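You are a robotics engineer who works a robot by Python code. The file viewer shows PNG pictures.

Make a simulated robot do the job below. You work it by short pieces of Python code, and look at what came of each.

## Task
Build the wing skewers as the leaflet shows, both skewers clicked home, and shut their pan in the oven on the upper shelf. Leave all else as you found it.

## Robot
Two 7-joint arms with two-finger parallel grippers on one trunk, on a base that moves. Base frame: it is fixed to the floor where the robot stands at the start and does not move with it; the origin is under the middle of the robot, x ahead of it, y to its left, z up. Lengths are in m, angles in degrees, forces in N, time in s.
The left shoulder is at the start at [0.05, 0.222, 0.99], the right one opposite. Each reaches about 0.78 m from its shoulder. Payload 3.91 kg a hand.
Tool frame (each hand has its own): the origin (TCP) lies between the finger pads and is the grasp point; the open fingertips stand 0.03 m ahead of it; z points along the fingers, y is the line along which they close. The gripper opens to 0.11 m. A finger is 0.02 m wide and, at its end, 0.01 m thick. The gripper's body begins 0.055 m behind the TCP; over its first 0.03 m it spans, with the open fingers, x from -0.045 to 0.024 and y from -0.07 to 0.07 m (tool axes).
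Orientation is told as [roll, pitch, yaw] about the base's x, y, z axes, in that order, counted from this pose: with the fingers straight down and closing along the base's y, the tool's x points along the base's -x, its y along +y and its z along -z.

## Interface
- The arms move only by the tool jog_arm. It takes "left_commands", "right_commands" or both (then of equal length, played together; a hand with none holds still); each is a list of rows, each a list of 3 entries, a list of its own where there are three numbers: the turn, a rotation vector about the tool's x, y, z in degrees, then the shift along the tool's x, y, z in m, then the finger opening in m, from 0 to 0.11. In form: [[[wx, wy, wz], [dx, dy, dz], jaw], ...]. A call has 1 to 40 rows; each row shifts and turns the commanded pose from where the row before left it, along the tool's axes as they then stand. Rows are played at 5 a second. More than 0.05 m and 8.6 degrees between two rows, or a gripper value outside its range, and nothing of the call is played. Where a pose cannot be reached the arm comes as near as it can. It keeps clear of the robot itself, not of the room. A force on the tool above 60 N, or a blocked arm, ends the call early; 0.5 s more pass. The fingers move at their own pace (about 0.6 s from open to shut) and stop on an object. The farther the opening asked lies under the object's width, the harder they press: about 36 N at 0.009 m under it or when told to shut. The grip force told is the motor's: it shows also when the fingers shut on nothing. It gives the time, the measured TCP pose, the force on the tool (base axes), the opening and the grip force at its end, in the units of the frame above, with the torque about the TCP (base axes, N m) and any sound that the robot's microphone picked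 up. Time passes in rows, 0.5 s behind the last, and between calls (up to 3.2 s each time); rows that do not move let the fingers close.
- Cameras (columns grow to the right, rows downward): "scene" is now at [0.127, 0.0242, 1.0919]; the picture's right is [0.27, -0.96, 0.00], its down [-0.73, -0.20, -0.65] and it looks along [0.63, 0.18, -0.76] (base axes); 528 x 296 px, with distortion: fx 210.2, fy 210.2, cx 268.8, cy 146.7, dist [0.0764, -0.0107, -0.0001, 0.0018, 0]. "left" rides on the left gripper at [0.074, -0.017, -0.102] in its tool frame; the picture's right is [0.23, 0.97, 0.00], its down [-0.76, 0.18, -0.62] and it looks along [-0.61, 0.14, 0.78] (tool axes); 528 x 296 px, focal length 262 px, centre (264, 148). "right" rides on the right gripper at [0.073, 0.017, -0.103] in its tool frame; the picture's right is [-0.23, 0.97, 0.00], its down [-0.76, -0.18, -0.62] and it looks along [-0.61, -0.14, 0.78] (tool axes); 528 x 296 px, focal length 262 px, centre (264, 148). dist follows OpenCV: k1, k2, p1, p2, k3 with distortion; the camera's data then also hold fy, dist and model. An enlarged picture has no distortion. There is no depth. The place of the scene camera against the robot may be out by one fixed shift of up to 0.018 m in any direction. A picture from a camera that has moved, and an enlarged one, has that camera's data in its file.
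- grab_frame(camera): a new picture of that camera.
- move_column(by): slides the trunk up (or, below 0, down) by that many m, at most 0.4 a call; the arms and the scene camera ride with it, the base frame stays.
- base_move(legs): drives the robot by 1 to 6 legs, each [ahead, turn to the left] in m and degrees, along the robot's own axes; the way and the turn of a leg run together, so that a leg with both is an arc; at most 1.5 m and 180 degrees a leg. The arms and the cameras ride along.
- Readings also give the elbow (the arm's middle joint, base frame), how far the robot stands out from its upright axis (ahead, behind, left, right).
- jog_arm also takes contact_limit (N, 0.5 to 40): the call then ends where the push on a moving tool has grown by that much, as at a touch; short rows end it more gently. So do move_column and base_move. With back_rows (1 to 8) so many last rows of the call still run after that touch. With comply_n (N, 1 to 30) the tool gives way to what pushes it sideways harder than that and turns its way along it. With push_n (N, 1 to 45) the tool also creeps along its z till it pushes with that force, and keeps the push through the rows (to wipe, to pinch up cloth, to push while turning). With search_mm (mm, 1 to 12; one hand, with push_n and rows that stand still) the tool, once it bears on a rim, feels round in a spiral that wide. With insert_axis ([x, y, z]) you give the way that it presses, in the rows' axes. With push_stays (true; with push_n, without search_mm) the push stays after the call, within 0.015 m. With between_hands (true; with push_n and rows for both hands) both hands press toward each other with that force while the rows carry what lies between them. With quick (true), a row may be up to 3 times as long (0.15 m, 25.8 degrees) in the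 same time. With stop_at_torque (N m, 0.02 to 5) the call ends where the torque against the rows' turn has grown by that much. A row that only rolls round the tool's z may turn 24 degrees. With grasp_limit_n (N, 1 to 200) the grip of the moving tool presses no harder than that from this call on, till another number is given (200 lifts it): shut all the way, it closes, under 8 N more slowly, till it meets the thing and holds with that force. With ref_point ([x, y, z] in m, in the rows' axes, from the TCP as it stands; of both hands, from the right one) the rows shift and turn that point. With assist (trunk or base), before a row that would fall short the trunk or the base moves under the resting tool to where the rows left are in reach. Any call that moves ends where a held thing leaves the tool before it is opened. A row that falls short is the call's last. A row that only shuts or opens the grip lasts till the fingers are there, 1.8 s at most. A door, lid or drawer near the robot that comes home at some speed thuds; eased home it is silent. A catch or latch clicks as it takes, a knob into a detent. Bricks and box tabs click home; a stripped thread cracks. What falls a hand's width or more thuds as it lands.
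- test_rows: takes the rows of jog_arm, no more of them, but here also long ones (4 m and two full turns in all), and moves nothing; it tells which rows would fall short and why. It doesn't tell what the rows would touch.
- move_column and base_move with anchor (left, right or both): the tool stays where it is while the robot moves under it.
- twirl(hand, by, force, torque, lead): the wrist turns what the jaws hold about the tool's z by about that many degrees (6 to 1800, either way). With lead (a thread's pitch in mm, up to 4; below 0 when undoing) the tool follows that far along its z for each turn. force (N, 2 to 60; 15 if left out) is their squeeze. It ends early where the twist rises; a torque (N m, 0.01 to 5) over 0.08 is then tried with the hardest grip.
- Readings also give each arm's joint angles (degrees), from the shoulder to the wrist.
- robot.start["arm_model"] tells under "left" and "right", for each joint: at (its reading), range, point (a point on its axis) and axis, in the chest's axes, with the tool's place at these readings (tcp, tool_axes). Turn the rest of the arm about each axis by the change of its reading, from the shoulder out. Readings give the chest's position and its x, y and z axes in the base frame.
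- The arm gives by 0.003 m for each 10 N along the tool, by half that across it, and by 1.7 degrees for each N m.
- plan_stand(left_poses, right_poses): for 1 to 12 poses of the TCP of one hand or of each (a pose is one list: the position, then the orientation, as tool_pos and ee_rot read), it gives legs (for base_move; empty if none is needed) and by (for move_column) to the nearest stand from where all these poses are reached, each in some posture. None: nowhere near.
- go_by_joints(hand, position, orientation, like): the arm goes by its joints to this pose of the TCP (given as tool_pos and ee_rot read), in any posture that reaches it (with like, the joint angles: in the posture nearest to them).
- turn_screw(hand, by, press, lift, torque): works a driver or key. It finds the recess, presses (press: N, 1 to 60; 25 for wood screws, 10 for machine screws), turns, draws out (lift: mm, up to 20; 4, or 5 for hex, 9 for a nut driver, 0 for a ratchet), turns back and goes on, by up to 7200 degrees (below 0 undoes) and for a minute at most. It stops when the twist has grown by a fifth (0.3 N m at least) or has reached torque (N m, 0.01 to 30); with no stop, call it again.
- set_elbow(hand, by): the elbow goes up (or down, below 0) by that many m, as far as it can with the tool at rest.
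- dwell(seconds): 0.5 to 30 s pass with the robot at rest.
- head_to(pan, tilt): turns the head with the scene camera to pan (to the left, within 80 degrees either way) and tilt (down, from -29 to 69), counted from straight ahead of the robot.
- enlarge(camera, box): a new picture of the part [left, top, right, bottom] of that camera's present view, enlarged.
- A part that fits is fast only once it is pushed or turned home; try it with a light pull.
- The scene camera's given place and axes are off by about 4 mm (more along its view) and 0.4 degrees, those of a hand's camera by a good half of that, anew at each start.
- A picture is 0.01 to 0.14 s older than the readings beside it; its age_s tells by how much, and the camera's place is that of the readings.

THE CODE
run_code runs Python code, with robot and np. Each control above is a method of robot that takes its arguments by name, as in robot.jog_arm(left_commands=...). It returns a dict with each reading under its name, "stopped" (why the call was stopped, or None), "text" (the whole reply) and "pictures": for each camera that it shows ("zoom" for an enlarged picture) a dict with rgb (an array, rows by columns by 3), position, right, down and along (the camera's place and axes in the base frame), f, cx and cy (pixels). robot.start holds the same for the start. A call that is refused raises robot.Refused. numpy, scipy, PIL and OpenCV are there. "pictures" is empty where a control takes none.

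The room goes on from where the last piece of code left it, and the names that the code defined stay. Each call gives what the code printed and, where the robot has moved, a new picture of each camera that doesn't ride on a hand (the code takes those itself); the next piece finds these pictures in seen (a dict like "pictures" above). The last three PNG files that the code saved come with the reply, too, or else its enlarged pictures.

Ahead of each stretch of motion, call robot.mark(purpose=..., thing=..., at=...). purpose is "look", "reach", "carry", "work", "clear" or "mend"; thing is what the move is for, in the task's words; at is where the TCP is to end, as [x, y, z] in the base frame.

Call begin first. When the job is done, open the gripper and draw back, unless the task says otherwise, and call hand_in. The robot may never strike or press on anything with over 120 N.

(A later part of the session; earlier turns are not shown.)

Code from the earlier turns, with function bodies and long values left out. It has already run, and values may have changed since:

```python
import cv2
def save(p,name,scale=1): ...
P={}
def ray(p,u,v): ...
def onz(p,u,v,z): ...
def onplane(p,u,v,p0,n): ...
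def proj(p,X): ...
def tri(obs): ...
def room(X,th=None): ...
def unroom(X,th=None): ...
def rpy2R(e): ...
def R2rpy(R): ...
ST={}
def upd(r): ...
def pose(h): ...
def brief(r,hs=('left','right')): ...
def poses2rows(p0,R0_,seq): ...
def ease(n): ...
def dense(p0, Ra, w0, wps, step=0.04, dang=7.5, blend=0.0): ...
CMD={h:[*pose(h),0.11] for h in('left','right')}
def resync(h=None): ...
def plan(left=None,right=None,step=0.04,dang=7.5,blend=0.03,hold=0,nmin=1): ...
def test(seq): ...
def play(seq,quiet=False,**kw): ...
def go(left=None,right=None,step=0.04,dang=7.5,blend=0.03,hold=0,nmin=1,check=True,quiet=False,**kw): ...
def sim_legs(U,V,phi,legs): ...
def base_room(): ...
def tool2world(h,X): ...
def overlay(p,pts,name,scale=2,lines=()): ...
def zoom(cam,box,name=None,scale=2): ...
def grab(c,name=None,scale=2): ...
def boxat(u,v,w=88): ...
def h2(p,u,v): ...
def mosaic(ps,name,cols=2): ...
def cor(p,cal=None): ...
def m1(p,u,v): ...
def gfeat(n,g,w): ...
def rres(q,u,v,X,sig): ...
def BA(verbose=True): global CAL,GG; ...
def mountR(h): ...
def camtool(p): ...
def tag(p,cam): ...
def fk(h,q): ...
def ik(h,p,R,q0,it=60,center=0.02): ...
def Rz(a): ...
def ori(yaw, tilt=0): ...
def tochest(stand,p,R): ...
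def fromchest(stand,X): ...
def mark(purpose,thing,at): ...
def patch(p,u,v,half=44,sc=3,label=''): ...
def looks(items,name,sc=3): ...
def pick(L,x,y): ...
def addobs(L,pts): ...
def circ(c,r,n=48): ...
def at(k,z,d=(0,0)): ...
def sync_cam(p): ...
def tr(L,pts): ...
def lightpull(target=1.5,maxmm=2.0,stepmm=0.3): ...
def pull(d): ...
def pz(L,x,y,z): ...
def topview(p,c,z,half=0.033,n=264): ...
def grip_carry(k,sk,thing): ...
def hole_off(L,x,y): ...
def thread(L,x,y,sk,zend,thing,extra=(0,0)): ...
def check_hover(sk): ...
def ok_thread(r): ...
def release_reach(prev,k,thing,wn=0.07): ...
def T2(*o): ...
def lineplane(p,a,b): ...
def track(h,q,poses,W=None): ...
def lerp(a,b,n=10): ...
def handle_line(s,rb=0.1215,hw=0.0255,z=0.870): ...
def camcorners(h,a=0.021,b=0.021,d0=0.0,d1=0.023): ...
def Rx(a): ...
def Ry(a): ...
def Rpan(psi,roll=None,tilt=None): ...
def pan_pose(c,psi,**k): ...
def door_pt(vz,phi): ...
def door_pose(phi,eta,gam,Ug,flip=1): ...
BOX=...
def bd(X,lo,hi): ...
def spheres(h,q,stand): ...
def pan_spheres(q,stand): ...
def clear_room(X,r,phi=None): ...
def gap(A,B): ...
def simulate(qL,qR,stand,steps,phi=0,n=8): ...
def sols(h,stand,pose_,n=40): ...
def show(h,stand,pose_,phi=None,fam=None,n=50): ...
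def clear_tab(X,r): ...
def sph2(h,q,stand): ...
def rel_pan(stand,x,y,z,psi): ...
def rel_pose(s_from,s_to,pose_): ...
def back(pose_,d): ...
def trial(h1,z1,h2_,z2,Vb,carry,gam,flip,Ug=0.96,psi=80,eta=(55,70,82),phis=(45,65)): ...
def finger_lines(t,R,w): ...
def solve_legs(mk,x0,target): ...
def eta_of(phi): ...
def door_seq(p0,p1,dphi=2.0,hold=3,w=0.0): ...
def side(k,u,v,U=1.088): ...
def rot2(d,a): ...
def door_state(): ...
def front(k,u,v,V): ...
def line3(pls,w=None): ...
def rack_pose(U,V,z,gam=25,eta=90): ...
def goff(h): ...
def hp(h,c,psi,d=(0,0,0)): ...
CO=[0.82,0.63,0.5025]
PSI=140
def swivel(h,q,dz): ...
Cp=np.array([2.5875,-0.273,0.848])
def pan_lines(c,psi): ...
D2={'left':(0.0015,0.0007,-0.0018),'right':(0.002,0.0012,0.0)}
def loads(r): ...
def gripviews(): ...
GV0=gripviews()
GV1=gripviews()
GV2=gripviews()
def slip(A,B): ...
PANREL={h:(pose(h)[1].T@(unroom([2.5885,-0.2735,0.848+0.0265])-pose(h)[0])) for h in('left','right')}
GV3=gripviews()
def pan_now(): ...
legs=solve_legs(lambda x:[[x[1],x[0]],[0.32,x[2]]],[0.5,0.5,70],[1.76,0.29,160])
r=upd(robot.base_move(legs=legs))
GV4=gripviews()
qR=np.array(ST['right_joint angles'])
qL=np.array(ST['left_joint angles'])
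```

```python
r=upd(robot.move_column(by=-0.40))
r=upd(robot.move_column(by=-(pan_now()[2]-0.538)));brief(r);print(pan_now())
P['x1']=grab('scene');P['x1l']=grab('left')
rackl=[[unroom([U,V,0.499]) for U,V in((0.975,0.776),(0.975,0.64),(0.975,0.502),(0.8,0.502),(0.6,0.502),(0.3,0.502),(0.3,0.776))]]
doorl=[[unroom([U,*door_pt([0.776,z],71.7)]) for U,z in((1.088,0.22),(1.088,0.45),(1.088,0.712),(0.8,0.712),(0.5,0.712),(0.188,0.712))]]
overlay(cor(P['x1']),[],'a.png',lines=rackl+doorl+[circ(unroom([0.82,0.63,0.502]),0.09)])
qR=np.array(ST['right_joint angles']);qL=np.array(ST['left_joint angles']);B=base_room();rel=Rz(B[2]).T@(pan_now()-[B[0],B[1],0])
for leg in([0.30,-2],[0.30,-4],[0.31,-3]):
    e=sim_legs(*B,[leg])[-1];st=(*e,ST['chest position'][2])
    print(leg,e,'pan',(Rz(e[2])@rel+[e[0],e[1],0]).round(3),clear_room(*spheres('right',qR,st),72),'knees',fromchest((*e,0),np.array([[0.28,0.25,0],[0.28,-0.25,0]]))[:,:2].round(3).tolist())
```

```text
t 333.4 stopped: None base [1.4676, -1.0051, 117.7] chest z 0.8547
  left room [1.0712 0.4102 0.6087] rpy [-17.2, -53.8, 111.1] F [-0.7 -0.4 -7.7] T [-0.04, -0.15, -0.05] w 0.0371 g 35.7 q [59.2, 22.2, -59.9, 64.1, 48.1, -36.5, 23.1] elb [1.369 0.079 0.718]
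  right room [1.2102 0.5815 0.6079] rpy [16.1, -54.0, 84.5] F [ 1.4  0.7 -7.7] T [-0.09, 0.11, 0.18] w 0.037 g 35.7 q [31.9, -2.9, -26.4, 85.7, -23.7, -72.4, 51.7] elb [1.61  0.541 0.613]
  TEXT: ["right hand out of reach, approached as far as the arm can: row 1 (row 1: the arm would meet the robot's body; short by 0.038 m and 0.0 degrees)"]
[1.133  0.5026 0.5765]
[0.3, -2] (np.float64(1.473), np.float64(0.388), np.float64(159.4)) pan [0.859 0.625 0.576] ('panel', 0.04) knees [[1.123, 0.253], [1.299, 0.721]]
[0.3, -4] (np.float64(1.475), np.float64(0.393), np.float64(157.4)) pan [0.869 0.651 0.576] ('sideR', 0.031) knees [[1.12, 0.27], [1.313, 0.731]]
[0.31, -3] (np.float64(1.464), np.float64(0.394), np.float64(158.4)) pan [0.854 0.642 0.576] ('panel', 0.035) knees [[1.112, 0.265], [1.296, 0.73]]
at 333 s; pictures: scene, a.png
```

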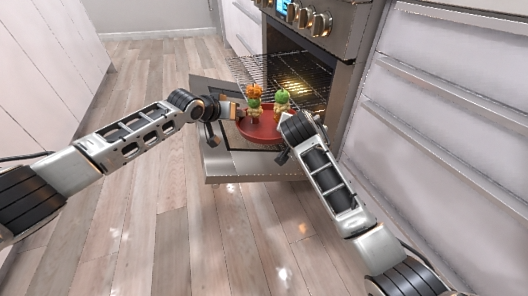

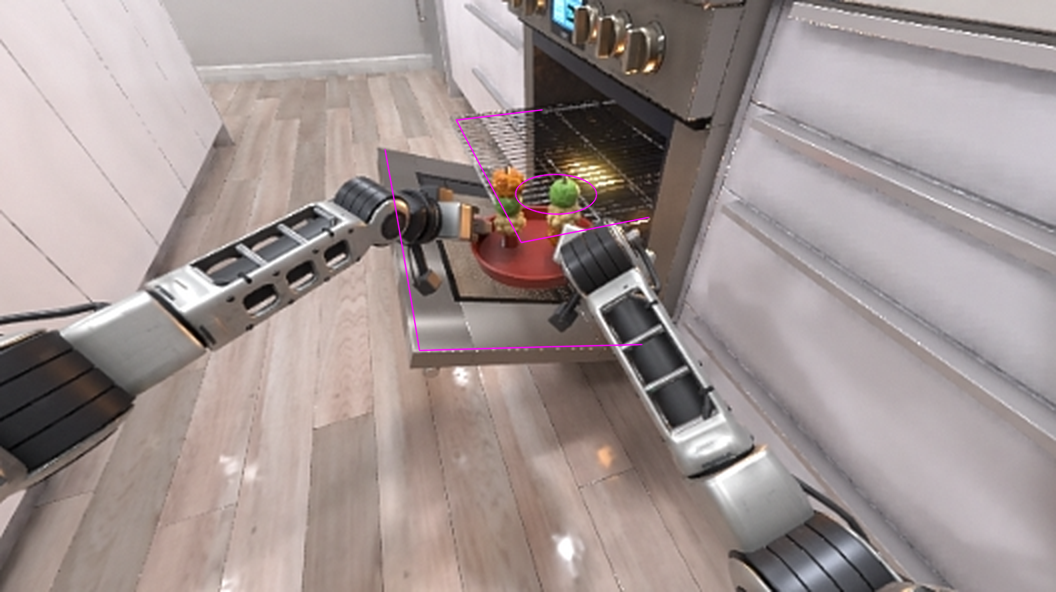

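```python
resync();B=base_room();SC=(*B,ST['chest position'][2])
def both(d,dpsi=0):
    # shift (room axes) and turn of the pan as a rigid body
    c=np.mean([CMD[h][0]+CMD[h][1]@PANREL[h] for h in PANREL],0);Q=Rz(dpsi)
    return {h:[(c+Q@(CMD[h][0]-c)+unroom(d),Q@CMD[h][1],0)] for h in PANREL}
for drel in([0,0,-0.04],[0,0,-0.08],[0.02,0,-0.08],[0.01,-0.03,-0.08]):
    w=both(Rz(B[2])@drel);print(drel,test(plan(**w,step=0.02)))
    for h,q0 in(('left',qL),('right',qR)):
        t,R,_,_=fk(h,q0);o=track(h,q0,lerp((t,R),(t+drel,R)));print('    ',h,o[-1][0].round(0),round(o[-1][1],4),(o[-1][2][3]+[0,0,SC[3]]).round(3))
for dz in(0.02,0.04,0.06):
    q=swivel('right',qR,dz);print(dz,q.round(0),fk('right',q)[2][3].round(3))
print(slip(GV2,gripviews()))
print('drawer handle',T2(('v1',813,152),('x1',752,122)),T2(('v1',748,281),('x1',722,210)))
print('drawer handle',T2(('v1',748,281),('v3',811,112),('k3',768,192)),T2(('v1',652,457),('v3',729,255),('k3',740,292)))
print('drawer face',T2(('v1',731,203),('v3',795,77),('k3',747,166)))
```

```text
[0, 0, -0.04] every row is in reach
     left [ 57.  20. -61.  59.  48. -31.  21.] 0.0001 [0.293 0.309 0.706]
     right [ 29.  -2. -27.  81. -26. -67.  55.] 0.0 [ 0.211 -0.201  0.605]
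[0, 0, -0.08] every row is in reach
     left [ 55.  17. -62.  52.  51. -25.  16.] 0.0 [0.291 0.295 0.695]
     right [ 28.  -2. -28.  76. -28. -61.  60.] 0.0002 [ 0.204 -0.201  0.6  ]
[0.02, 0, -0.08] every row is in reach
     left [ 58.  13. -62.  41.  62. -23.   4.] 0.0001 [0.304 0.271 0.706]
     right [ 31.  -3. -27.  70. -28. -58.  60.] 0.0 [ 0.22  -0.196  0.611]
[0.01, -0.03, -0.08] every row is in reach
     left [ 57.  11. -63.  45.  51. -24.  16.] 0.0 [0.302 0.263 0.7  ]
     right [ 28.   1. -26.  76. -25. -59.  57.] 0.0002 [ 0.207 -0.217  0.601]
0.02 [ 39.   8. -41.  86. -13. -77.  64.] [ 0.248 -0.249 -0.222]
0.04 [ 44.  13. -50.  86.  -7. -78.  72.] [ 0.263 -0.273 -0.202]
0.06 [ 49.  16. -58.  86.  -2. -78.  78.] [ 0.277 -0.29  -0.182]
[None, array([ 0.46, -0.69], dtype=float32)]
drawer handle (array([1.1576, 0.779 , 0.7459]), array([0.0004, 0.0004])) (array([1.1586, 0.7808, 0.6142]), array([0.0018, 0.0018]))
drawer handle (array([1.2023, 0.6614, 0.7434]), array([0.0183, 0.0529, 0.0373])) (array([1.2452, 0.5363, 0.7172]), array([0.0404, 0.0757, 0.0392]))
drawer face (array([1.1668, 0.688 , 0.7515]), array([0.0186, 0.0544, 0.0387]))
at 333 s; pictures: scene, 660_zoom.png, 661_zoom.png
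```

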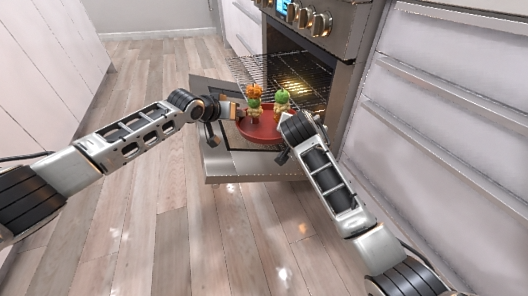

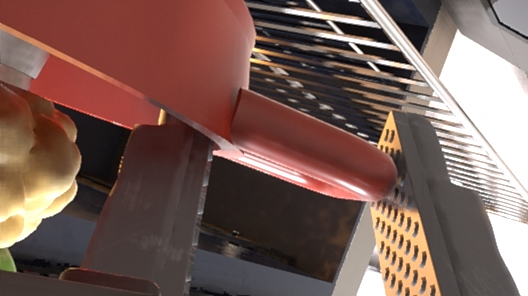

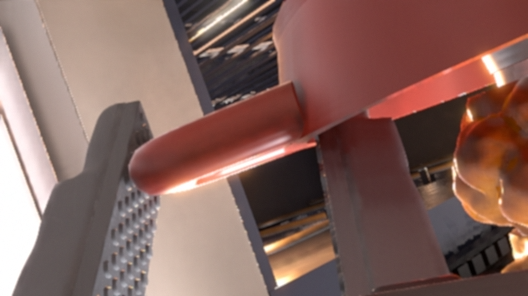

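```python
r=go(**both(Rz(B[2])@[0.015,0,-0.042]),step=0.008,hold=3);loads(r);print(pan_now())
qR=np.array(ST['right_joint angles']);B=base_room();rel=Rz(B[2]).T@(pan_now()-[B[0],B[1],0])
leg=[0.305,-1.8];e=sim_legs(*B,[leg])[-1];st=(*e,ST['chest position'][2]);cl=clear_room(*spheres('right',qR,st),72);print(e,(Rz(e[2])@rel+[e[0],e[1],0]).round(3),cl)
assert cl[1]>0.03 and pan_now()[2]>0.525
r=upd(robot.base_move(legs=[leg]));brief(r);print(base_room(),pan_now())
P['y0']=grab('scene');overlay(cor(P['y0']),[],'a.png',lines=rackl+doorl)
overlay(cor(grab('left')),[],'b.png');overlay(cor(grab('right')),[],'c.png')
```

```text
t 335.6 stopped: None base [1.4676, -1.0051, 117.7] chest z 0.8546
  left room [1.0581 0.4155 0.566 ] rpy [-17.3, -53.8, 111.3] F [-2.3  0.1 -6.5] T [-0.1, 0.0, 0.34] w 0.0371 g 35.2 q [58.5, 17.0, -60.8, 51.3, 54.1, -29.0, 13.7] elb [1.375 0.106 0.711]
  right room [1.1964 0.5852 0.5656] rpy [15.9, -53.8, 84.5] F [ 2.3  0.1 -6.1] T [-0.1, 0.08, 0.03] w 0.037 g 36.1 q [31.9, -3.2, -26.4, 76.5, -25.4, -64.1, 55.9] elb [1.608 0.545 0.612]
  TEXT: ["left joints allow a turn about the tool's z of: [360.0, -210.0]", "right joints allow a turn about the tool's z of: [70.0, -310.0]"]
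  err left [ 1.1 -0.4 -0.7] mm [ 0.02 -0.06  0.12]
  err right [-0.5 -1.1 -0.3] mm [-0.21 -0.1  -0.16]
{'left': (array([-2.1, -1.1, -7.7]), array([-0.07, -0.07,  0.34]), 0.0371), 'right': (array([ 1.8,  0.7, -7. ]), array([-0.13, -0.01,  0.03]), 0.037)}
[1.1194 0.5072 0.534 ]
(np.float64(1.468), np.float64(0.389), np.float64(159.6)) [0.839 0.629 0.534] ('sideR', 0.047)
t 338.4 stopped: None base [1.3298, -0.7322, 115.9] chest z 0.8523
  left room [0.7744 0.5367 0.566 ] rpy [-17.2, -53.9, 109.7] F [-1.5 -0.  -7.1] T [-0.03, -0.04, 0.15] w 0.0371 g 35.3 q [58.6, 17.1, -60.8, 51.5, 53.8, -29.2, 14.0] elb [1.082 0.215 0.708]
  right room [0.9183 0.7042 0.5662] rpy [16.1, -53.9, 82.7] F [ 2.2  0.7 -7.4] T [-0.09, 0.14, 0.0] w 0.037 g 35.6 q [34.2, 0.6, -32.1, 76.7, -21.6, -66.2, 60.4] elb [1.328 0.667 0.617]
(np.float64(1.4672658120210196), np.float64(0.3893788860150206), np.float64(159.60000000000002)) [0.8385 0.6276 0.5343]
at 338 s; pictures: scene, a.png, b.png, c.png
```

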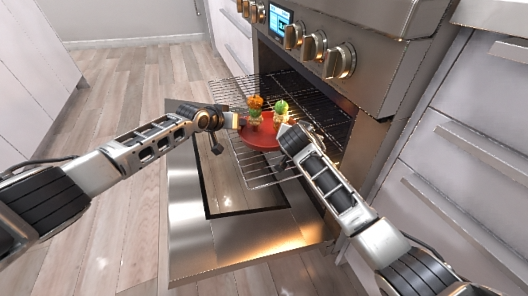

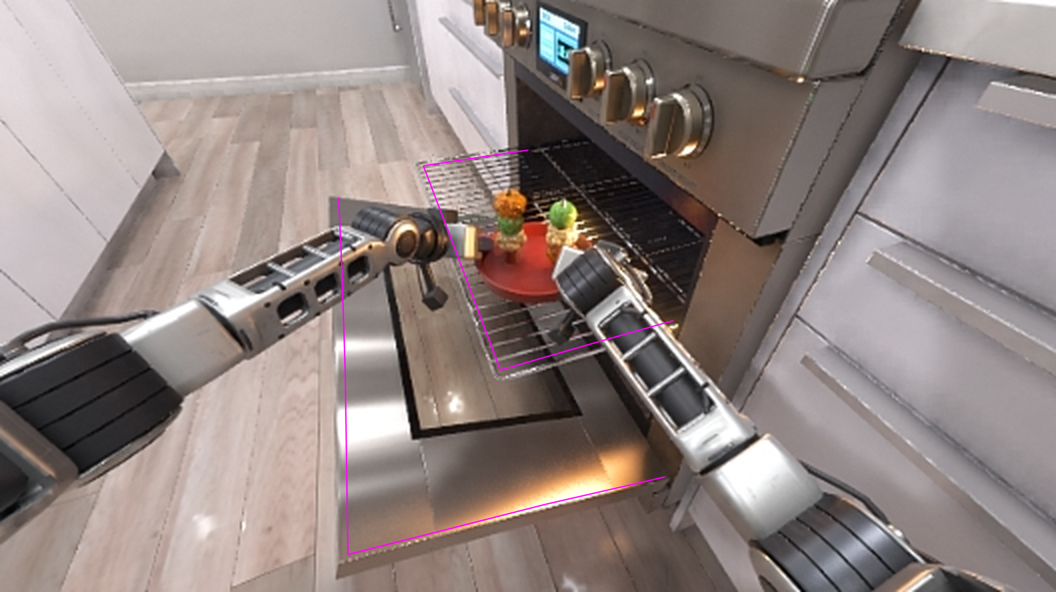

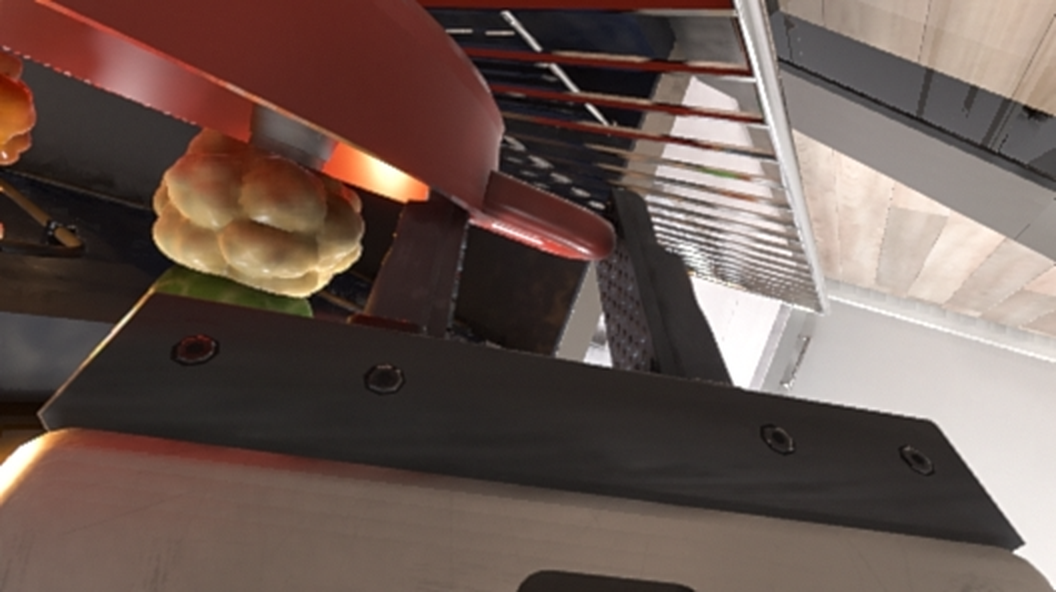

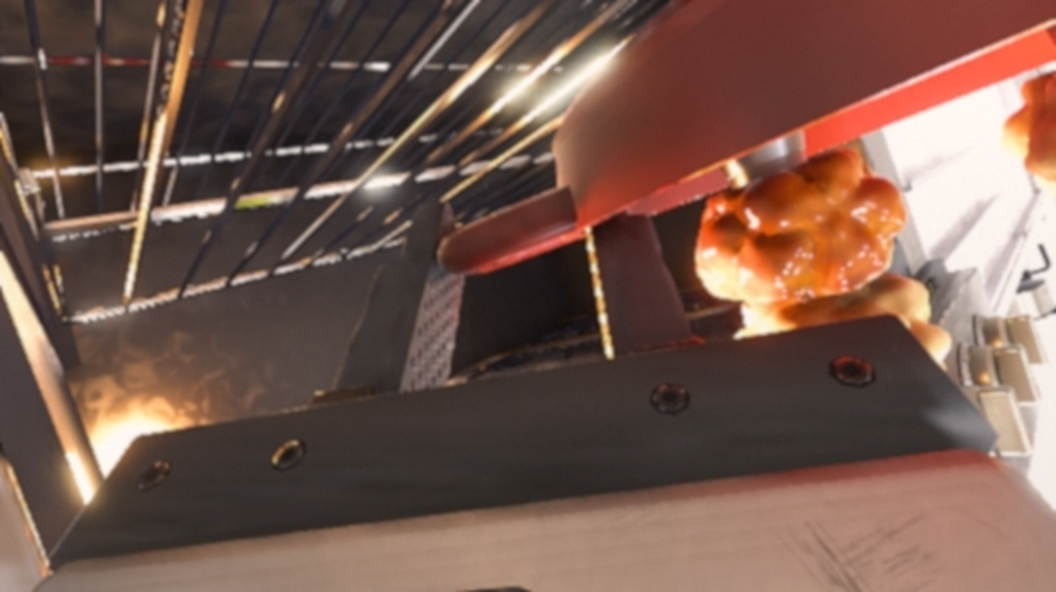

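```python
resync()
w=both([-0.005,0.006,-0.038]);mark("carry","pan, set on the upper shelf",w['right'][0][0])
w1=both([-0.005,0.006,-0.022]);w={h:w1[h]+w[h] for h in w}
r=go(**w,step=0.004,blend=0.003,hold=4,contact_limit=6);print(pan_now())
if 'left_mean force' in r: loads(r)
mosaic(gripviews(),'b.png');zoom('scene',[200,80,360,180],'a.png');
```

```text
t 341.7 stopped: stopped in row 14 (right hand): the force on the tool changed by as much as was asked; the commanded pose now lies on the row's line, as far along as the tool got base [1.3295, -0.7295, 116.1] chest z 0.8522
  left room [0.7701 0.5426 0.5331] rpy [-17.7, -54.7, 110.2] F [-0.7 -0.9 -2.9] T [0.06, -0.26, -0.36] w 0.0366 g 36.0 q [57.6, 12.4, -60.6, 41.5, 60.3, -22.9, 4.3] elb [1.091 0.242 0.703]
  right room [0.9122 0.7099 0.5328] rpy [17.0, -54.5, 82.1] F [-0.5  2.4 -4.9] T [0.13, 0.51, 0.19] w 0.037 g 35.4 q [33.1, 0.5, -32.3, 70.6, -24.4, -59.5, 64.4] elb [1.33  0.665 0.612]
  TEXT: ["left joints allow a turn about the tool's z of: [190.0, -220.0]", "right joints allow a turn about the tool's z of: [90.0, -310.0]", "stopped in row 14 (right hand): the force on the tool changed by as much as was asked; the commanded pose now lies on the row's line, as far along as the tool got"]
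  err left [ 0.5 -0.6  5.1] mm [ 0.85 -0.    0.09]
  err right [-0.9  0.5  4.6] mm [0.66 0.44 0.13]
[0.833  0.6336 0.5017]
at 342 s; pictures: scene, b.png, a.png
```

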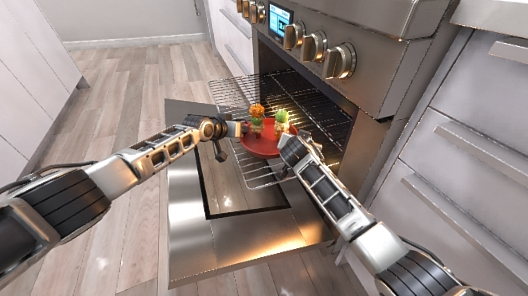

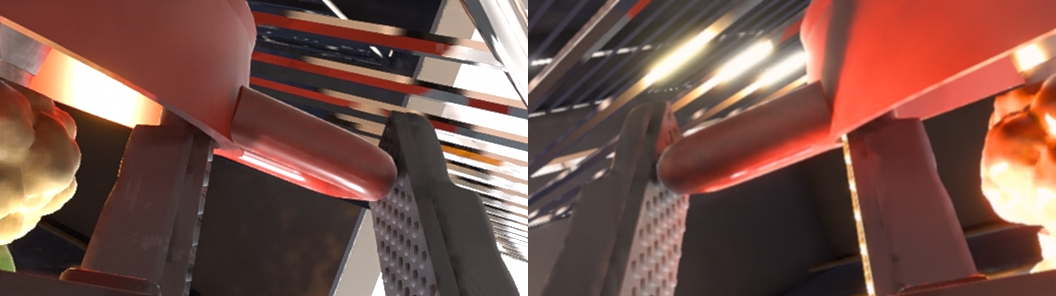

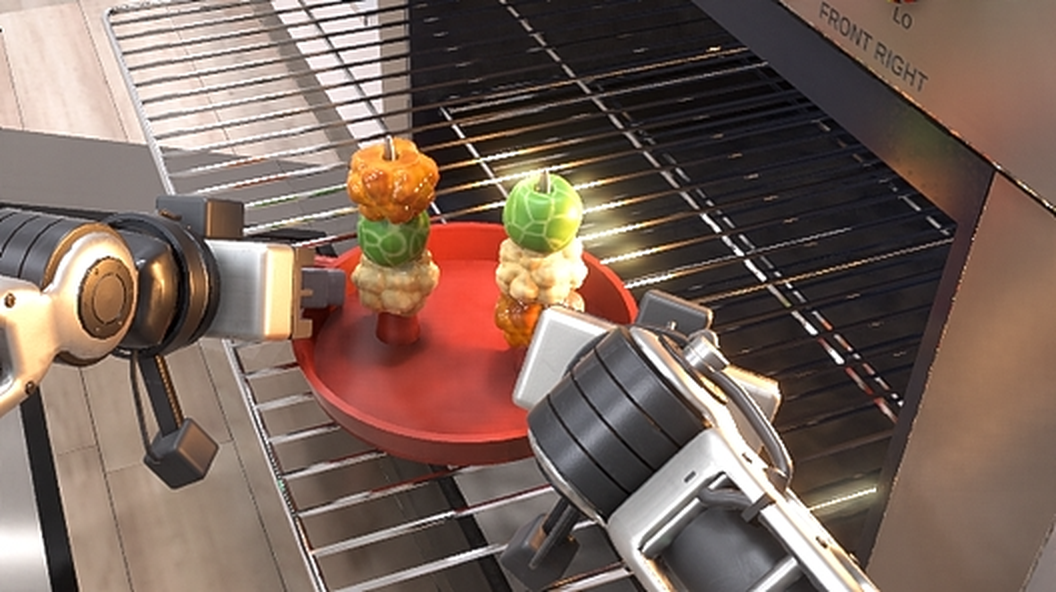

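```python
r=go(left=[(CMD['left'][0]-[0,0,0.0009],CMD['left'][1],0)],right=[(CMD['right'][0]-[0,0,0.0014],CMD['right'][1],0)],hold=3,quiet=True);loads(r)
assert r['left_mean force'][2]+r['right_mean force'][2]>-5
PS=base_room()[2]-20.1
def pax(d,h): return unroom(Rz(PS)@[d[0],(1 if h=='left' else -1)*d[1],d[2]])
mark("clear","pan",CMD['right'][0]+pax([-0.06,0.004,0.06],'right'))
r=go(**{h:[(CMD[h][0],CMD[h][1],0.046)] for h in PANREL},hold=3);loads(r)
resync()
mosaic(gripviews(),'b.png');zoom('scene',[200,80,360,180],'a.png');
```

```text
{'left': (array([-2.4,  0.5, -4.4]), array([ 0.36, -0.11, -0.32]), 0.0366), 'right': (array([ 2.6,  1.5, -2.1]), array([-0.22,  0.37,  0.19]), 0.037)}
Traceback (most recent call last):
  File "code101", line 2, in <module>
    assert r['left_mean force'][2]+r['right_mean force'][2]>-5
           ^^^^^^^^^^^^^^^^^^^^^^^^^^^^^^^^^^^^^^^^^^^^^^^^^^^
AssertionError
at 343 s; pictures: scene
```

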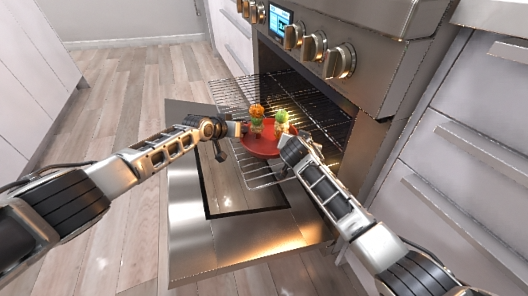

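```python
r=go(left=[(CMD['left'][0]-[0,0,0.002],CMD['left'][1],0)],right=[(CMD['right'][0]-[0,0,0.0013],CMD['right'][1],0)],hold=3,quiet=True);loads(r)
assert r['left_mean force'][2]+r['right_mean force'][2]>-5.5
PS=base_room()[2]-20.1
def pax(d,h): return unroom(Rz(PS)@[d[0],(1 if h=='left' else -1)*d[1],d[2]])
mark("clear","pan",CMD['right'][0]+pax([-0.06,0.004,0.06],'right'))
r=go(**{h:[(CMD[h][0],CMD[h][1],0.046)] for h in PANREL},hold=3);loads(r)
resync();print(pan_now())
mosaic(gripviews(),'b.png');zoom('scene',[200,80,360,180],'a.png');
```

```text
{'left': (array([-0.8, -1.1, -1.8]), array([0.19, 0.  , 0.07]), 0.0366), 'right': (array([ 3.6,  0.6, -0.3]), array([-0.19,  0.23,  0.05]), 0.037)}
t 345.1 stopped: None base [1.3295, -0.7296, 116.1] chest z 0.8523
  left room [0.7696 0.5418 0.5333] rpy [-17.7, -54.2, 109.9] F [-0.5  0.2 -0.8] T [0.01, 0.01, 0.01] w 0.0461 g 0.1 q [57.6, 12.4, -60.5, 41.3, 61.1, -23.4, 3.6] elb [1.088 0.237 0.704]
  right room [0.9122 0.7093 0.5327] rpy [17.1, -54.5, 81.9] F [ 0.6  0.4 -0.3] T [0.0, 0.01, -0.04] w 0.0459 g 0.0 q [33.2, 0.3, -32.3, 70.3, -24.6, -59.4, 64.5] elb [1.329 0.668 0.613]
  TEXT: ["left joints allow a turn about the tool's z of: [190.0, -220.0]", "right joints allow a turn about the tool's z of: [90.0, -310.0]"]
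  err left [-0.9 -0.2  3.1] mm [-0.47 -0.17 -0.3 ]
  err right [-0.5 -0.4  2.6] mm [ 0.01  0.06 -0.12]
{'left': (array([-0.1,  0.1, -0.6]), array([0.  , 0.01, 0.01]), 0.0461), 'right': (array([ 0.2, -0.2, -0.9]), array([-0.01,  0.01, -0.04]), 0.0459)}
[0.833  0.6327 0.5019]
at 345 s; pictures: scene, b.png, a.png
```

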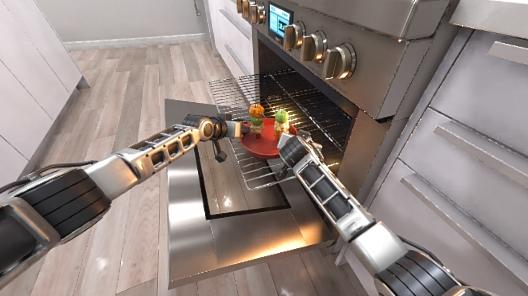

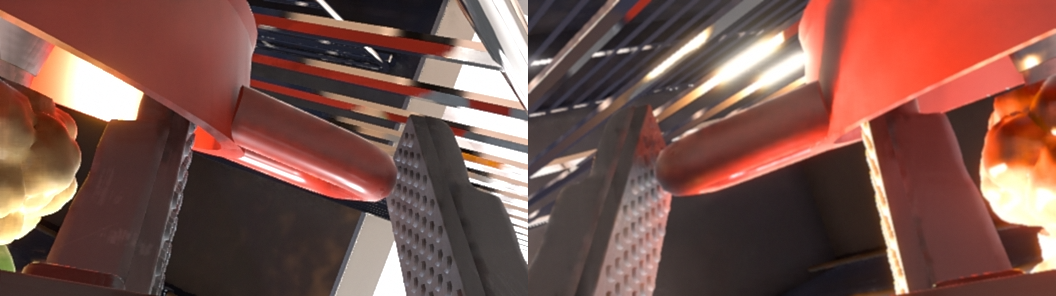

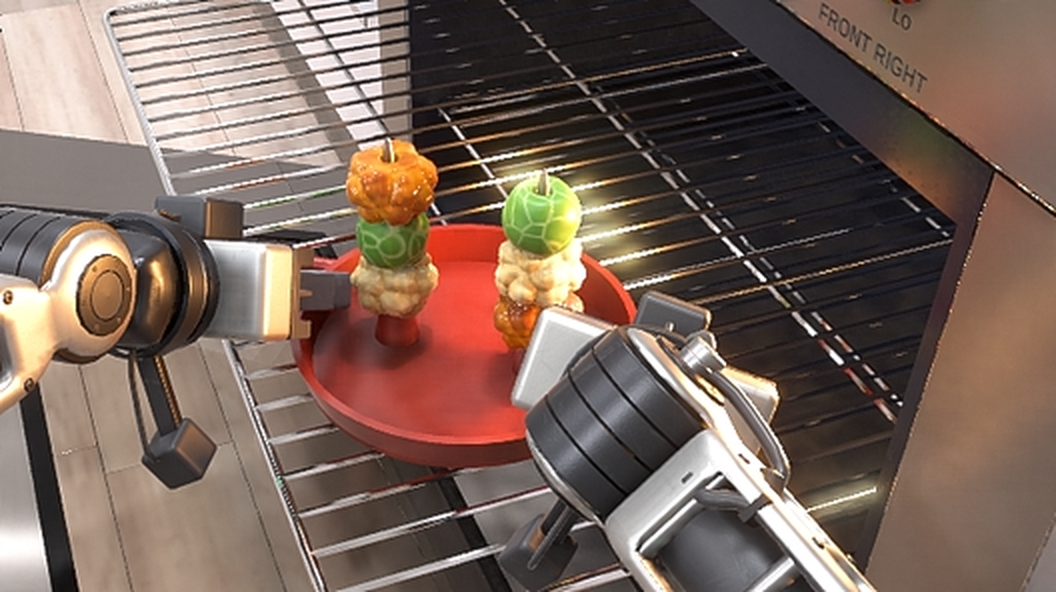

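```python
BOX['cab']=([1.09,0.78,0],[3,1.5,0.905])
qR=np.array(ST['right_joint angles']);qL=np.array(ST['left_joint angles']);B=base_room();SA=(*B,ST['chest position'][2])
out1={h:(CMD[h][0]+pax([-0.034,0.001,0.036],h),CMD[h][1]) for h in PANREL}
out2={h:(CMD[h][0]+pax([-0.11,0.004,0.055],h),CMD[h][1]) for h in PANREL}
rmid=(unroom([1.02,0.555,0.66]),Rpan(160,roll=0,tilt=68))
rpark=(unroom([0.99,0.50,0.98]),Rpan(175,roll=0,tilt=95))
SB=(B[0],B[1],B[2],0.768);SC=(B[0],B[1],B[2]-10,0.768)
UR=0.925;rk=lambda V:rack_pose(UR,V,0.499,gam=30,eta=90)
lpre=back(rk(0.499),0.07)
UG=0.95;GAM=24
simulate(qL,qR,SA,[('out1',None,out1['left'],out1['right'],None),('out2',None,out2['left'],out2['right'],None),('mid',None,None,rmid,None),('park',None,rel_pose(SC,SA,lpre),rpark,None),
('lower',SB,None,None,None),('turn',SC,None,None,None),('grip',None,rk(0.499),None,None),('push',None,rk(0.796),None,None),('back',None,back(rk(0.796),0.1),None,None),
('over',None,(unroom([0.97,0.19,0.50]),door_pose(72,86,GAM,UG)[1]),None,None),('down',None,back(door_pose(71.7,86,GAM,UG),0.10),None,None),('in',None,door_pose(71.7,86,GAM,UG),None,None),
('close',None,lambda t:door_pose(71.7*(1-t),eta_of(72*(1-t)),GAM,UG),None,0)],phi=72);print(room(rel_pose(SC,SA,lpre)[0]))
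```

```text
out1 {'L': ('door', 0.17), 'R': ('sideR', 0.045), 'pan': ('panel', 0.079)} arms 0.101 pan-L -0.003
     left [ 54.  23. -59.  65.  47. -32.  21.] err 0.0 elb [1.09 0.18 0.7 ]
     right [ 29.   1. -33.  84. -25. -70.  61.] err 0.0 elb [1.34 0.67 0.6 ]
out2 {'L': ('door', 0.194), 'R': ('cab', 0.054), 'pan': ('panel', 0.082)} arms 0.104 pan-L -0.005
     left [ 45.  37. -55.  90.  39. -39.  33.] err 0.0 elb [1.11 0.11 0.69]
     right [ 21.   0. -38. 101. -30. -81.  60.] err 0.0 elb [1.38 0.65 0.58]
mid {'L': ('door', 0.196), 'R': ('cab', 0.064), 'pan': ('knobs', 0.104)} arms 0.101 pan-L -0.035
     right [ 23.   2. -51. 114. -33. -82.  47.] err 0.0 elb [1.37 0.65 0.58]
park {'L': ('door', 0.116), 'R': ('cab', 0.066), 'pan': ('knobs', 0.144)} arms 0.111 pan-L -0.041
     left [-13.  25.  -2. 109. -76.  21.  10.] err 0.0 elb [1.34 0.07 0.58]
     right [ 58. -15. -40. 112. -19. -82.  29.] err 0.0 elb [1.23 0.62 0.72]
lower {'L': ('door', 0.032), 'R': ('cab', 0.097), 'pan': ('knobs', 0.195)} arms 0.246 pan-L 0.249
turn {'L': ('door', 0.034), 'R': ('cab', 0.06), 'pan': ('knobs', 0.114)} arms 0.246 pan-L 0.249
grip {'L': ('door', 0.057), 'R': ('cab', 0.06), 'pan': ('knobs', 0.114)} arms 0.246 pan-L 0.244
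     left [  1.  24. -12.  99. -83.  16.  17.] err 0.0 elb [1.23 0.14 0.49]
push {'L': ('sideR', 0.021), 'R': ('cab', 0.06), 'pan': ('knobs', 0.114)} arms 0.157 pan-L 0.199
     left [  50.   -6.  -61.   37. -108.  -17.   60.] err 0.0 elb [1.13 0.38 0.59]
back {'L': ('sideR', 0.029), 'R': ('cab', 0.06), 'pan': ('knobs', 0.114)} arms 0.159 pan-L 0.217
     left [  15.  -13.  -15.   77. -119.   14.   21.] err 0.0 elb [1.26 0.33 0.49]
over {'L': ('door', 0.042), 'R': ('cab', 0.06), 'pan': ('knobs', 0.114)} arms 0.195 pan-L 0.239
     left [-30.  28.  40.  96. -53.  67.  -3.] err 0.0 elb [1.33 0.03 0.54]
down {'L': ('door', 0.047), 'R': ('cab', 0.06), 'pan': ('knobs', 0.114)} arms 0.246 pan-L 0.303
     left [ -9.  22.  28.  45. -57.  82. -40.] err 0.0 elb [1.27 0.11 0.5 ]
in {'L': ('door', 0.014), 'R': ('cab', 0.06), 'pan': ('knobs', 0.114)} arms 0.246 pan-L 0.303
     left [  1.  17.  22.  44. -62.  73. -39.] err 0.0 elb [1.24 0.15 0.49]
close {'L': ('door', 0.022), 'R': ('cab', 0.06), 'pan': ('knobs', 0.114)} arms 0.05 pan-L 0.044
     left [  42.    4.  -26.   98. -157.   68.   81.] err 0.0 elb [1.12 0.32 0.56]
[0.9595 0.3499 0.5833]
at 345 s; pictures: none, as the robot has not moved
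```

```python
mark("clear","pan",out2['right'][0])
r=go(**{h:[(*out1[h],0.046),(*out2[h],0.046)] for h in PANREL},step=0.016,blend=0.012,hold=1)
P['y2']=zoom('scene',[210,80,340,165],'a.png');P['y2l']=grab('left','b.png');P['y2r']=grab('right','c.png')
qR=np.array(ST['right_joint angles']);qL=np.array(ST['left_joint angles'])
for dz in(0.08,0.14):
    print('--',dz);q=swivel('left',qL,dz);print(q.round(0))
    simulate(q,qR,SA,[('mid',None,None,rmid,None),('park',None,rel_pose(SC,SA,lpre),rpark,None),
    ('turn',SC,None,None,None),('grip',None,rk(0.499),None,None),('push',None,rk(0.796),None,None),('back',None,back(rk(0.796),0.1),None,None),
    ('over',None,(unroom([0.97,0.19,0.50]),door_pose(72,86,GAM,UG)[1]),None,None),('down',None,back(door_pose(71.7,86,GAM,UG),0.10),None,None),('in',None,door_pose(71.7,86,GAM,UG),None,None),
    ('close1',None,lambda t:door_pose(71.7-36*t,eta_of(72-36*t),GAM,UG),None,35.7),('close2',None,lambda t:door_pose(35.7*(1-t),eta_of(36*(1-t)),GAM,UG),None,0)],phi=72)
```

```text
t 347.7 stopped: None base [1.3295, -0.7296, 116.1] chest z 0.8522
  left room [0.8506 0.4669 0.5879] rpy [-16.9, -54.2, 109.2] F [-0.  -0.3  0.2] T [0.02, -0.03, -0.03] w 0.0461 g 0.2 q [45.5, 36.3, -54.7, 89.3, 37.9, -39.9, 33.1] elb [1.112 0.108 0.688]
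  right room [0.9975 0.6423 0.5861] rpy [16.2, -54.0, 82.6] F [ 0.1  0.2 -0.1] T [-0.02, 0.0, 0.01] w 0.0459 g 0.0 q [27.0, 6.8, -44.6, 100.4, -22.7, -84.3, 67.3] elb [1.366 0.681 0.592]
  TEXT: ["left joints allow a turn about the tool's z of: [320.0, -150.0]", "right joints allow a turn about the tool's z of: [0.0, -320.0]"]
  err left [-0.7 -0.3 -0.4] mm [-0.16  0.44 -0.05]
  err right [-0.1  1.6 -1.6] mm [-0.57 -0.45 -0.03]
-- 0.08
[ 69.  42. -89.  89.  34. -28.  61.]
mid {'L': ('door', 0.196), 'R': ('cab', 0.029), 'pan': ('knobs', 0.103)} arms 0.1 pan-L -0.034
     right [ 30.   7. -58. 114. -28. -86.  55.] err 0.0 elb [1.35 0.69 0.6 ]
park {'L': ('door', 0.116), 'R': ('cab', 0.031), 'pan': ('knobs', 0.144)} arms 0.11 pan-L -0.041
     left [ 41.  66. -88. 109. -88. -39.  58.] err 0.0 elb [ 1.17 -0.02  0.75]
     right [ 64.  -8. -44. 112. -15. -84.  37.] err 0.0 elb [1.22 0.66 0.74]
turn {'L': ('door', 0.056), 'R': ('cab', 0.024), 'pan': ('knobs', 0.114)} arms 0.246 pan-L 0.249
grip {'L': ('door', 0.058), 'R': ('cab', 0.024), 'pan': ('knobs', 0.114)} arms 0.246 pan-L 0.243
     left [ 45.  55. -86.  99. -82. -33.  55.] err 0.0 elb [1.08 0.09 0.64]
push {'L': ('sideR', 0.021), 'R': ('cab', 0.024), 'pan': ('knobs', 0.114)} arms 0.173 pan-L 0.166
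     left [ 58.  -3. -86.  37. -80. -26.  58.] err 0.0 elb [1.11 0.38 0.61]
back {'L': ('sideR', 0.029), 'R': ('cab', 0.024), 'pan': ('knobs', 0.114)} arms 0.191 pan-L 0.176
     left [ 49.  19. -82.  77. -59. -34.  26.] err 0.0 elb [1.08 0.27 0.58]
over {'L': ('door', 0.042), 'R': ('cab', 0.024), 'pan': ('knobs', 0.114)} arms 0.213 pan-L 0.239
     left [  30.   95.  -94.   96. -130.  -65.  104.] err 0.0 elb [ 1.16 -0.04  0.77]
down {'L': ('door', 0.047), 'R': ('cab', 0.024), 'pan': ('knobs', 0.114)} arms 0.246 pan-L 0.303
     left [  18.   53.  -99.   45. -122.  -82.  102.] err 0.0 elb [1.15 0.06 0.58]
in {'L': ('door', 0.013), 'R': ('cab', 0.024), 'pan': ('knobs', 0.114)} arms 0.246 pan-L 0.297
     left [  26.   45.  -99.   44. -123.  -71.  102.] err 0.0 elb [1.13 0.1  0.57]
close1 {'L': ('door', 0.018), 'R': ('cab', 0.024), 'pan': ('knobs', 0.114)} arms 0.246 pan-L 0.198
     left [ 48.  75. -83. 117. -66. -14.  37.] err 0.0 elb [1.11 0.02 0.71]
close2 {'L': ('knobs', 0.03), 'R': ('cab', 0.024), 'pan': ('knobs', 0.114)} arms 0.05 pan-L -0.003
     left [ 106.   27. -117.   98.   28.  -30.  -15.] err 0.0 elb [1.02 0.25 0.84]
-- 0.14
[  86.   39. -115.   89.   21.  -22.   91.]
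mid {'L': ('door', 0.196), 'R': ('cab', 0.029), 'pan': ('knobs', 0.103)} arms 0.1 pan-L -0.034
     right [ 30.   7. -58. 114. -28. -86.  55.] err 0.0 elb [1.35 0.69 0.6 ]
park {'L': ('door', 0.116), 'R': ('cab', 0.031), 'pan': ('knobs', 0.144)} arms 0.11 pan-L -0.041
     left [  70.   62. -125.  109.  -80.  -53.   60.] err 0.0 elb [1.12 0.01 0.79]
     right [ 64.  -8. -44. 112. -15. -84.  37.] err 0.0 elb [1.22 0.66 0.74]
turn {'L': ('door', 0.056), 'R': ('cab', 0.024), 'pan': ('knobs', 0.114)} arms 0.246 pan-L 0.249
grip {'L': ('door', 0.058), 'R': ('cab', 0.024), 'pan': ('knobs', 0.114)} arms 0.246 pan-L 0.238
     left [  71.   52. -121.   99.  -73.  -49.   61.] err 0.0 elb [1.04 0.12 0.7 ]
push {'L': ('sideR', 0.021), 'R': ('cab', 0.024), 'pan': ('knobs', 0.114)} arms 0.141 pan-L 0.127
     left [  67.   -4. -112.   37.  -60.  -34.   65.] err 0.0 elb [1.1  0.39 0.64]
back {'L': ('sideR', 0.029), 'R': ('cab', 0.024), 'pan': ('knobs', 0.114)} arms 0.151 pan-L 0.129
     left [  68.   16. -112.   77.  -49.  -49.   43.] err 0.0 elb [1.05 0.3  0.65]
over {'L': ('door', 0.042), 'R': ('cab', 0.024), 'pan': ('knobs', 0.114)} arms 0.214 pan-L 0.176
     left [  76.   97. -135.   96. -136.  -61.  107.] err 0.0 elb [ 1.18 -0.05  0.76]
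down {'L': ('door', 0.047), 'R': ('cab', 0.024), 'pan': ('knobs', 0.114)} arms 0.246 pan-L 0.292
     left [  33.   47. -139.   45.  -94.  -93.   98.] err 0.0 elb [1.12 0.1  0.58]
in {'L': ('door', 0.013), 'R': ('cab', 0.024), 'pan': ('knobs', 0.114)} arms 0.246 pan-L 0.282
     left [  40.   40. -137.   44.  -93.  -83.   98.] err 0.0 elb [1.1  0.14 0.58]
close1 {'L': ('door', 0.018), 'R': ('cab', 0.024), 'pan': ('knobs', 0.114)} arms 0.246 pan-L 0.198
     left [  96.   70. -138.  117.  -71.  -29.   53.] err 0.0 elb [1.07 0.05 0.77]
close2 {'L': ('knobs', 0.03), 'R': ('cab', 0.024), 'pan': ('knobs', 0.114)} arms 0.039 pan-L -0.017
     left [ 123.   14. -141.   98.    5.  -24.   30.] err 0.0 elb [1.06 0.3  0.91]
at 348 s; pictures: scene, a.png, b.png, c.png
```

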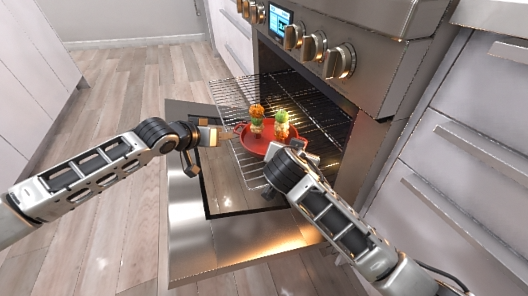

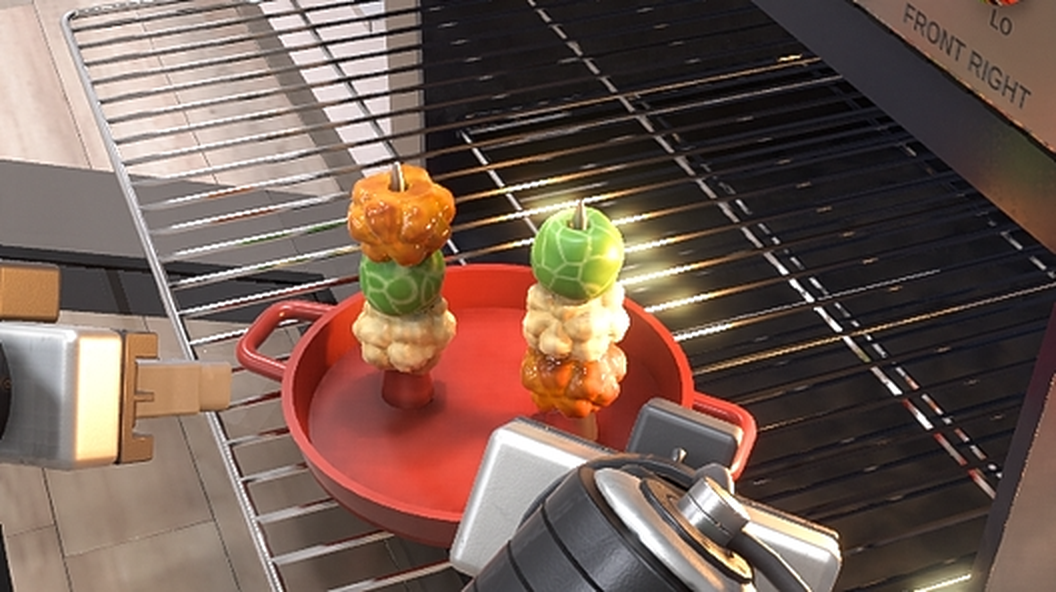

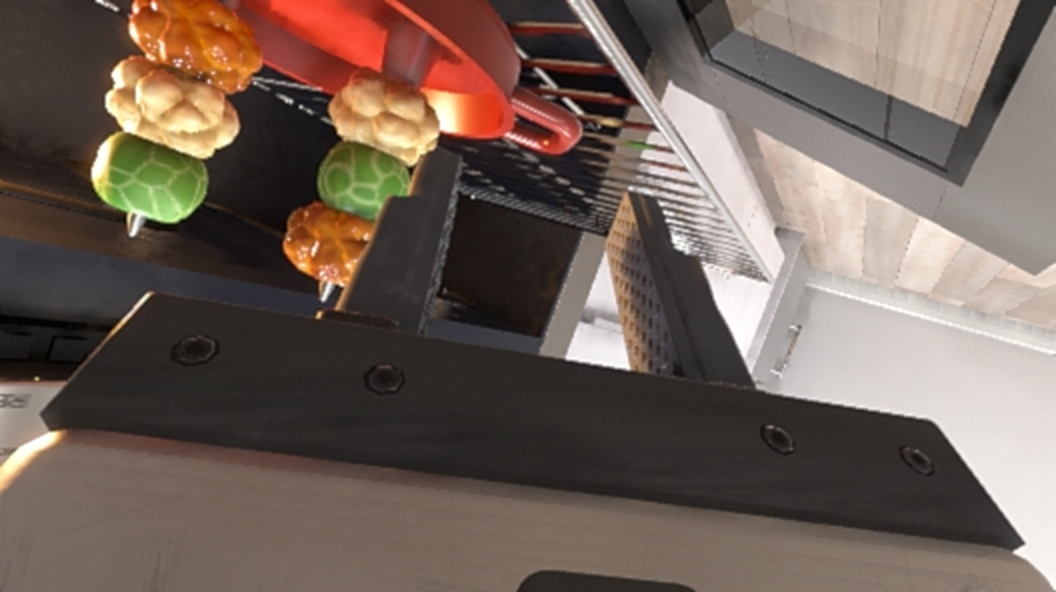

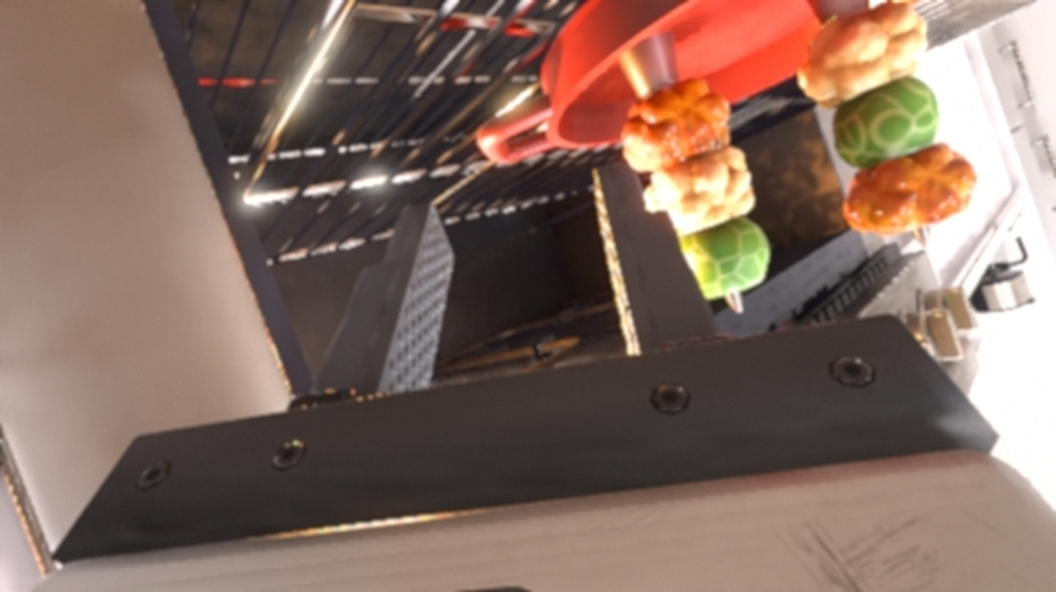

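```python
print('tips',T2(('y2',396,164),('y2l',324,298),('y2r',924,242)),T2(('y2',582,202),('y2l',132,235),('y2r',738,311)))
UR=0.90;rk=lambda V:back(rack_pose(UR,V,0.499,gam=28,eta=90),0.006)
SC=(B[0],B[1],B[2]-13,0.766);lpre=back(rk(0.50),0.075);lpre0=rel_pose(SC,SA,lpre)
rmid=(unroom([0.995,0.565,0.71]),Rpan(158,roll=3,tilt=70));rpark=(unroom([0.98,0.47,1.0]),Rpan(178,roll=0,tilt=98))
mark("reach","upper shelf",rk(0.5)[0])
r=upd(robot.set_elbow(hand='left',by=0.08));brief(r)
qR=np.array(ST['right_joint angles']);qL=np.array(ST['left_joint angles'])
simulate(qL,qR,SA,[('mid',None,None,rmid,None),('park',None,lpre0,rpark,None),('turn',SC,None,None,None),('grip',None,rk(0.5),None,None),('push',None,rk(0.797),None,None)],phi=72)
lmid=(CMD['left'][0]+unroom([0.035,-0.05,0.0]),lerp(CMD['left'][:2],lpre0,5)[0][1])
r=go(left=[(*lmid,0.04),(*lpre0,0.035)],right=[(*rmid,0.046),(*rpark,0.046)],step=0.035,blend=0.04,hold=1)
grab('scene','a.png');
```

```text
tips (array([0.8038, 0.5951, 0.6347]), array([0.0142, 0.0051, 0.0099])) (array([0.862 , 0.6544, 0.6355]), array([0.0124, 0.0029, 0.0103]))
t 349.0 stopped: None base [1.3295, -0.7296, 116.1] chest z 0.8521
  left room [0.8502 0.467  0.5874] rpy [-17.0, -54.3, 109.4] F [ 0.8 -0.   1.2] T [-0.03, -0.02, 0.01] w 0.0461 g 0.1 q [68.7, 42.1, -89.6, 89.2, 33.4, -28.1, 61.6] elb [1.072 0.094 0.768]
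  right room [0.9972 0.6423 0.586 ] rpy [16.3, -53.7, 82.6] F [ 0.2  1.  -0.3] T [0.01, -0.01, -0.02] w 0.0459 g 0.2 q [27.0, 6.8, -44.5, 100.3, -22.7, -84.3, 67.3] elb [1.366 0.681 0.592]
mid {'L': ('door', 0.196), 'R': ('cab', 0.03), 'pan': ('knobs', 0.097)} arms 0.098 pan-L -0.033
     right [ 36.   4. -54. 112. -25. -88.  54.] err 0.0 elb [1.32 0.68 0.62]
park {'L': ('door', 0.121), 'R': ('cab', 0.038), 'pan': ('knobs', 0.128)} arms 0.125 pan-L -0.003
     left [ 38.  71. -84. 106. -96. -39.  69.] err 0.0 elb [ 1.18 -0.03  0.76]
     right [ 67. -11. -46. 107. -15. -80.  40.] err 0.0 elb [1.22 0.64 0.75]
turn {'L': ('door', 0.052), 'R': ('cab', 0.024), 'pan': ('knobs', 0.125)} arms 0.238 pan-L 0.268
grip {'L': ('door', 0.055), 'R': ('cab', 0.024), 'pan': ('knobs', 0.125)} arms 0.238 pan-L 0.262
     left [ 43.  60. -81.  97. -92. -31.  66.] err 0.0 elb [1.07 0.09 0.64]
push {'L': ('sideR', 0.04), 'R': ('cab', 0.024), 'pan': ('knobs', 0.125)} arms 0.186 pan-L 0.18
     left [ 58.   3. -83.  39. -89. -23.  66.] err 0.0 elb [1.09 0.38 0.61]
t 353.2 stopped: None base [1.3295, -0.7296, 116.1] chest z 0.8523
  left room [0.9429 0.3112 0.5847] rpy [89.8, -0.1, -2.3] F [ 0.4 -0.6  0.3] T [-0.01, 0.01, 0.02] w 0.0369 g 0.1 q [38.4, 70.4, -84.8, 106.3, -94.1, -38.6, 67.0] elb [ 1.178 -0.035  0.762]
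  right room [0.9728 0.471  0.9982] rpy [179.3, -82.9, -44.8] F [ 0.7 -1.5  0.1] T [0.0, 0.0, 0.03] w 0.0459 g 0.1 q [67.4, -10.7, -45.1, 105.7, -13.3, -78.6, 39.3] elb [1.216 0.639 0.755]
  TEXT: ["left joints allow a turn about the tool's z of: [240.0, -100.0]", "right joints allow a turn about the tool's z of: [40.0, -310.0]"]
  err left [ 1.4  1.8 -0.6] mm [-0.2  -0.09  0.4 ]
  err right [-4.5  5.7 -1.8] mm [-0.7  -0.57  0.21]
at 353 s; pictures: scene, a.png
```

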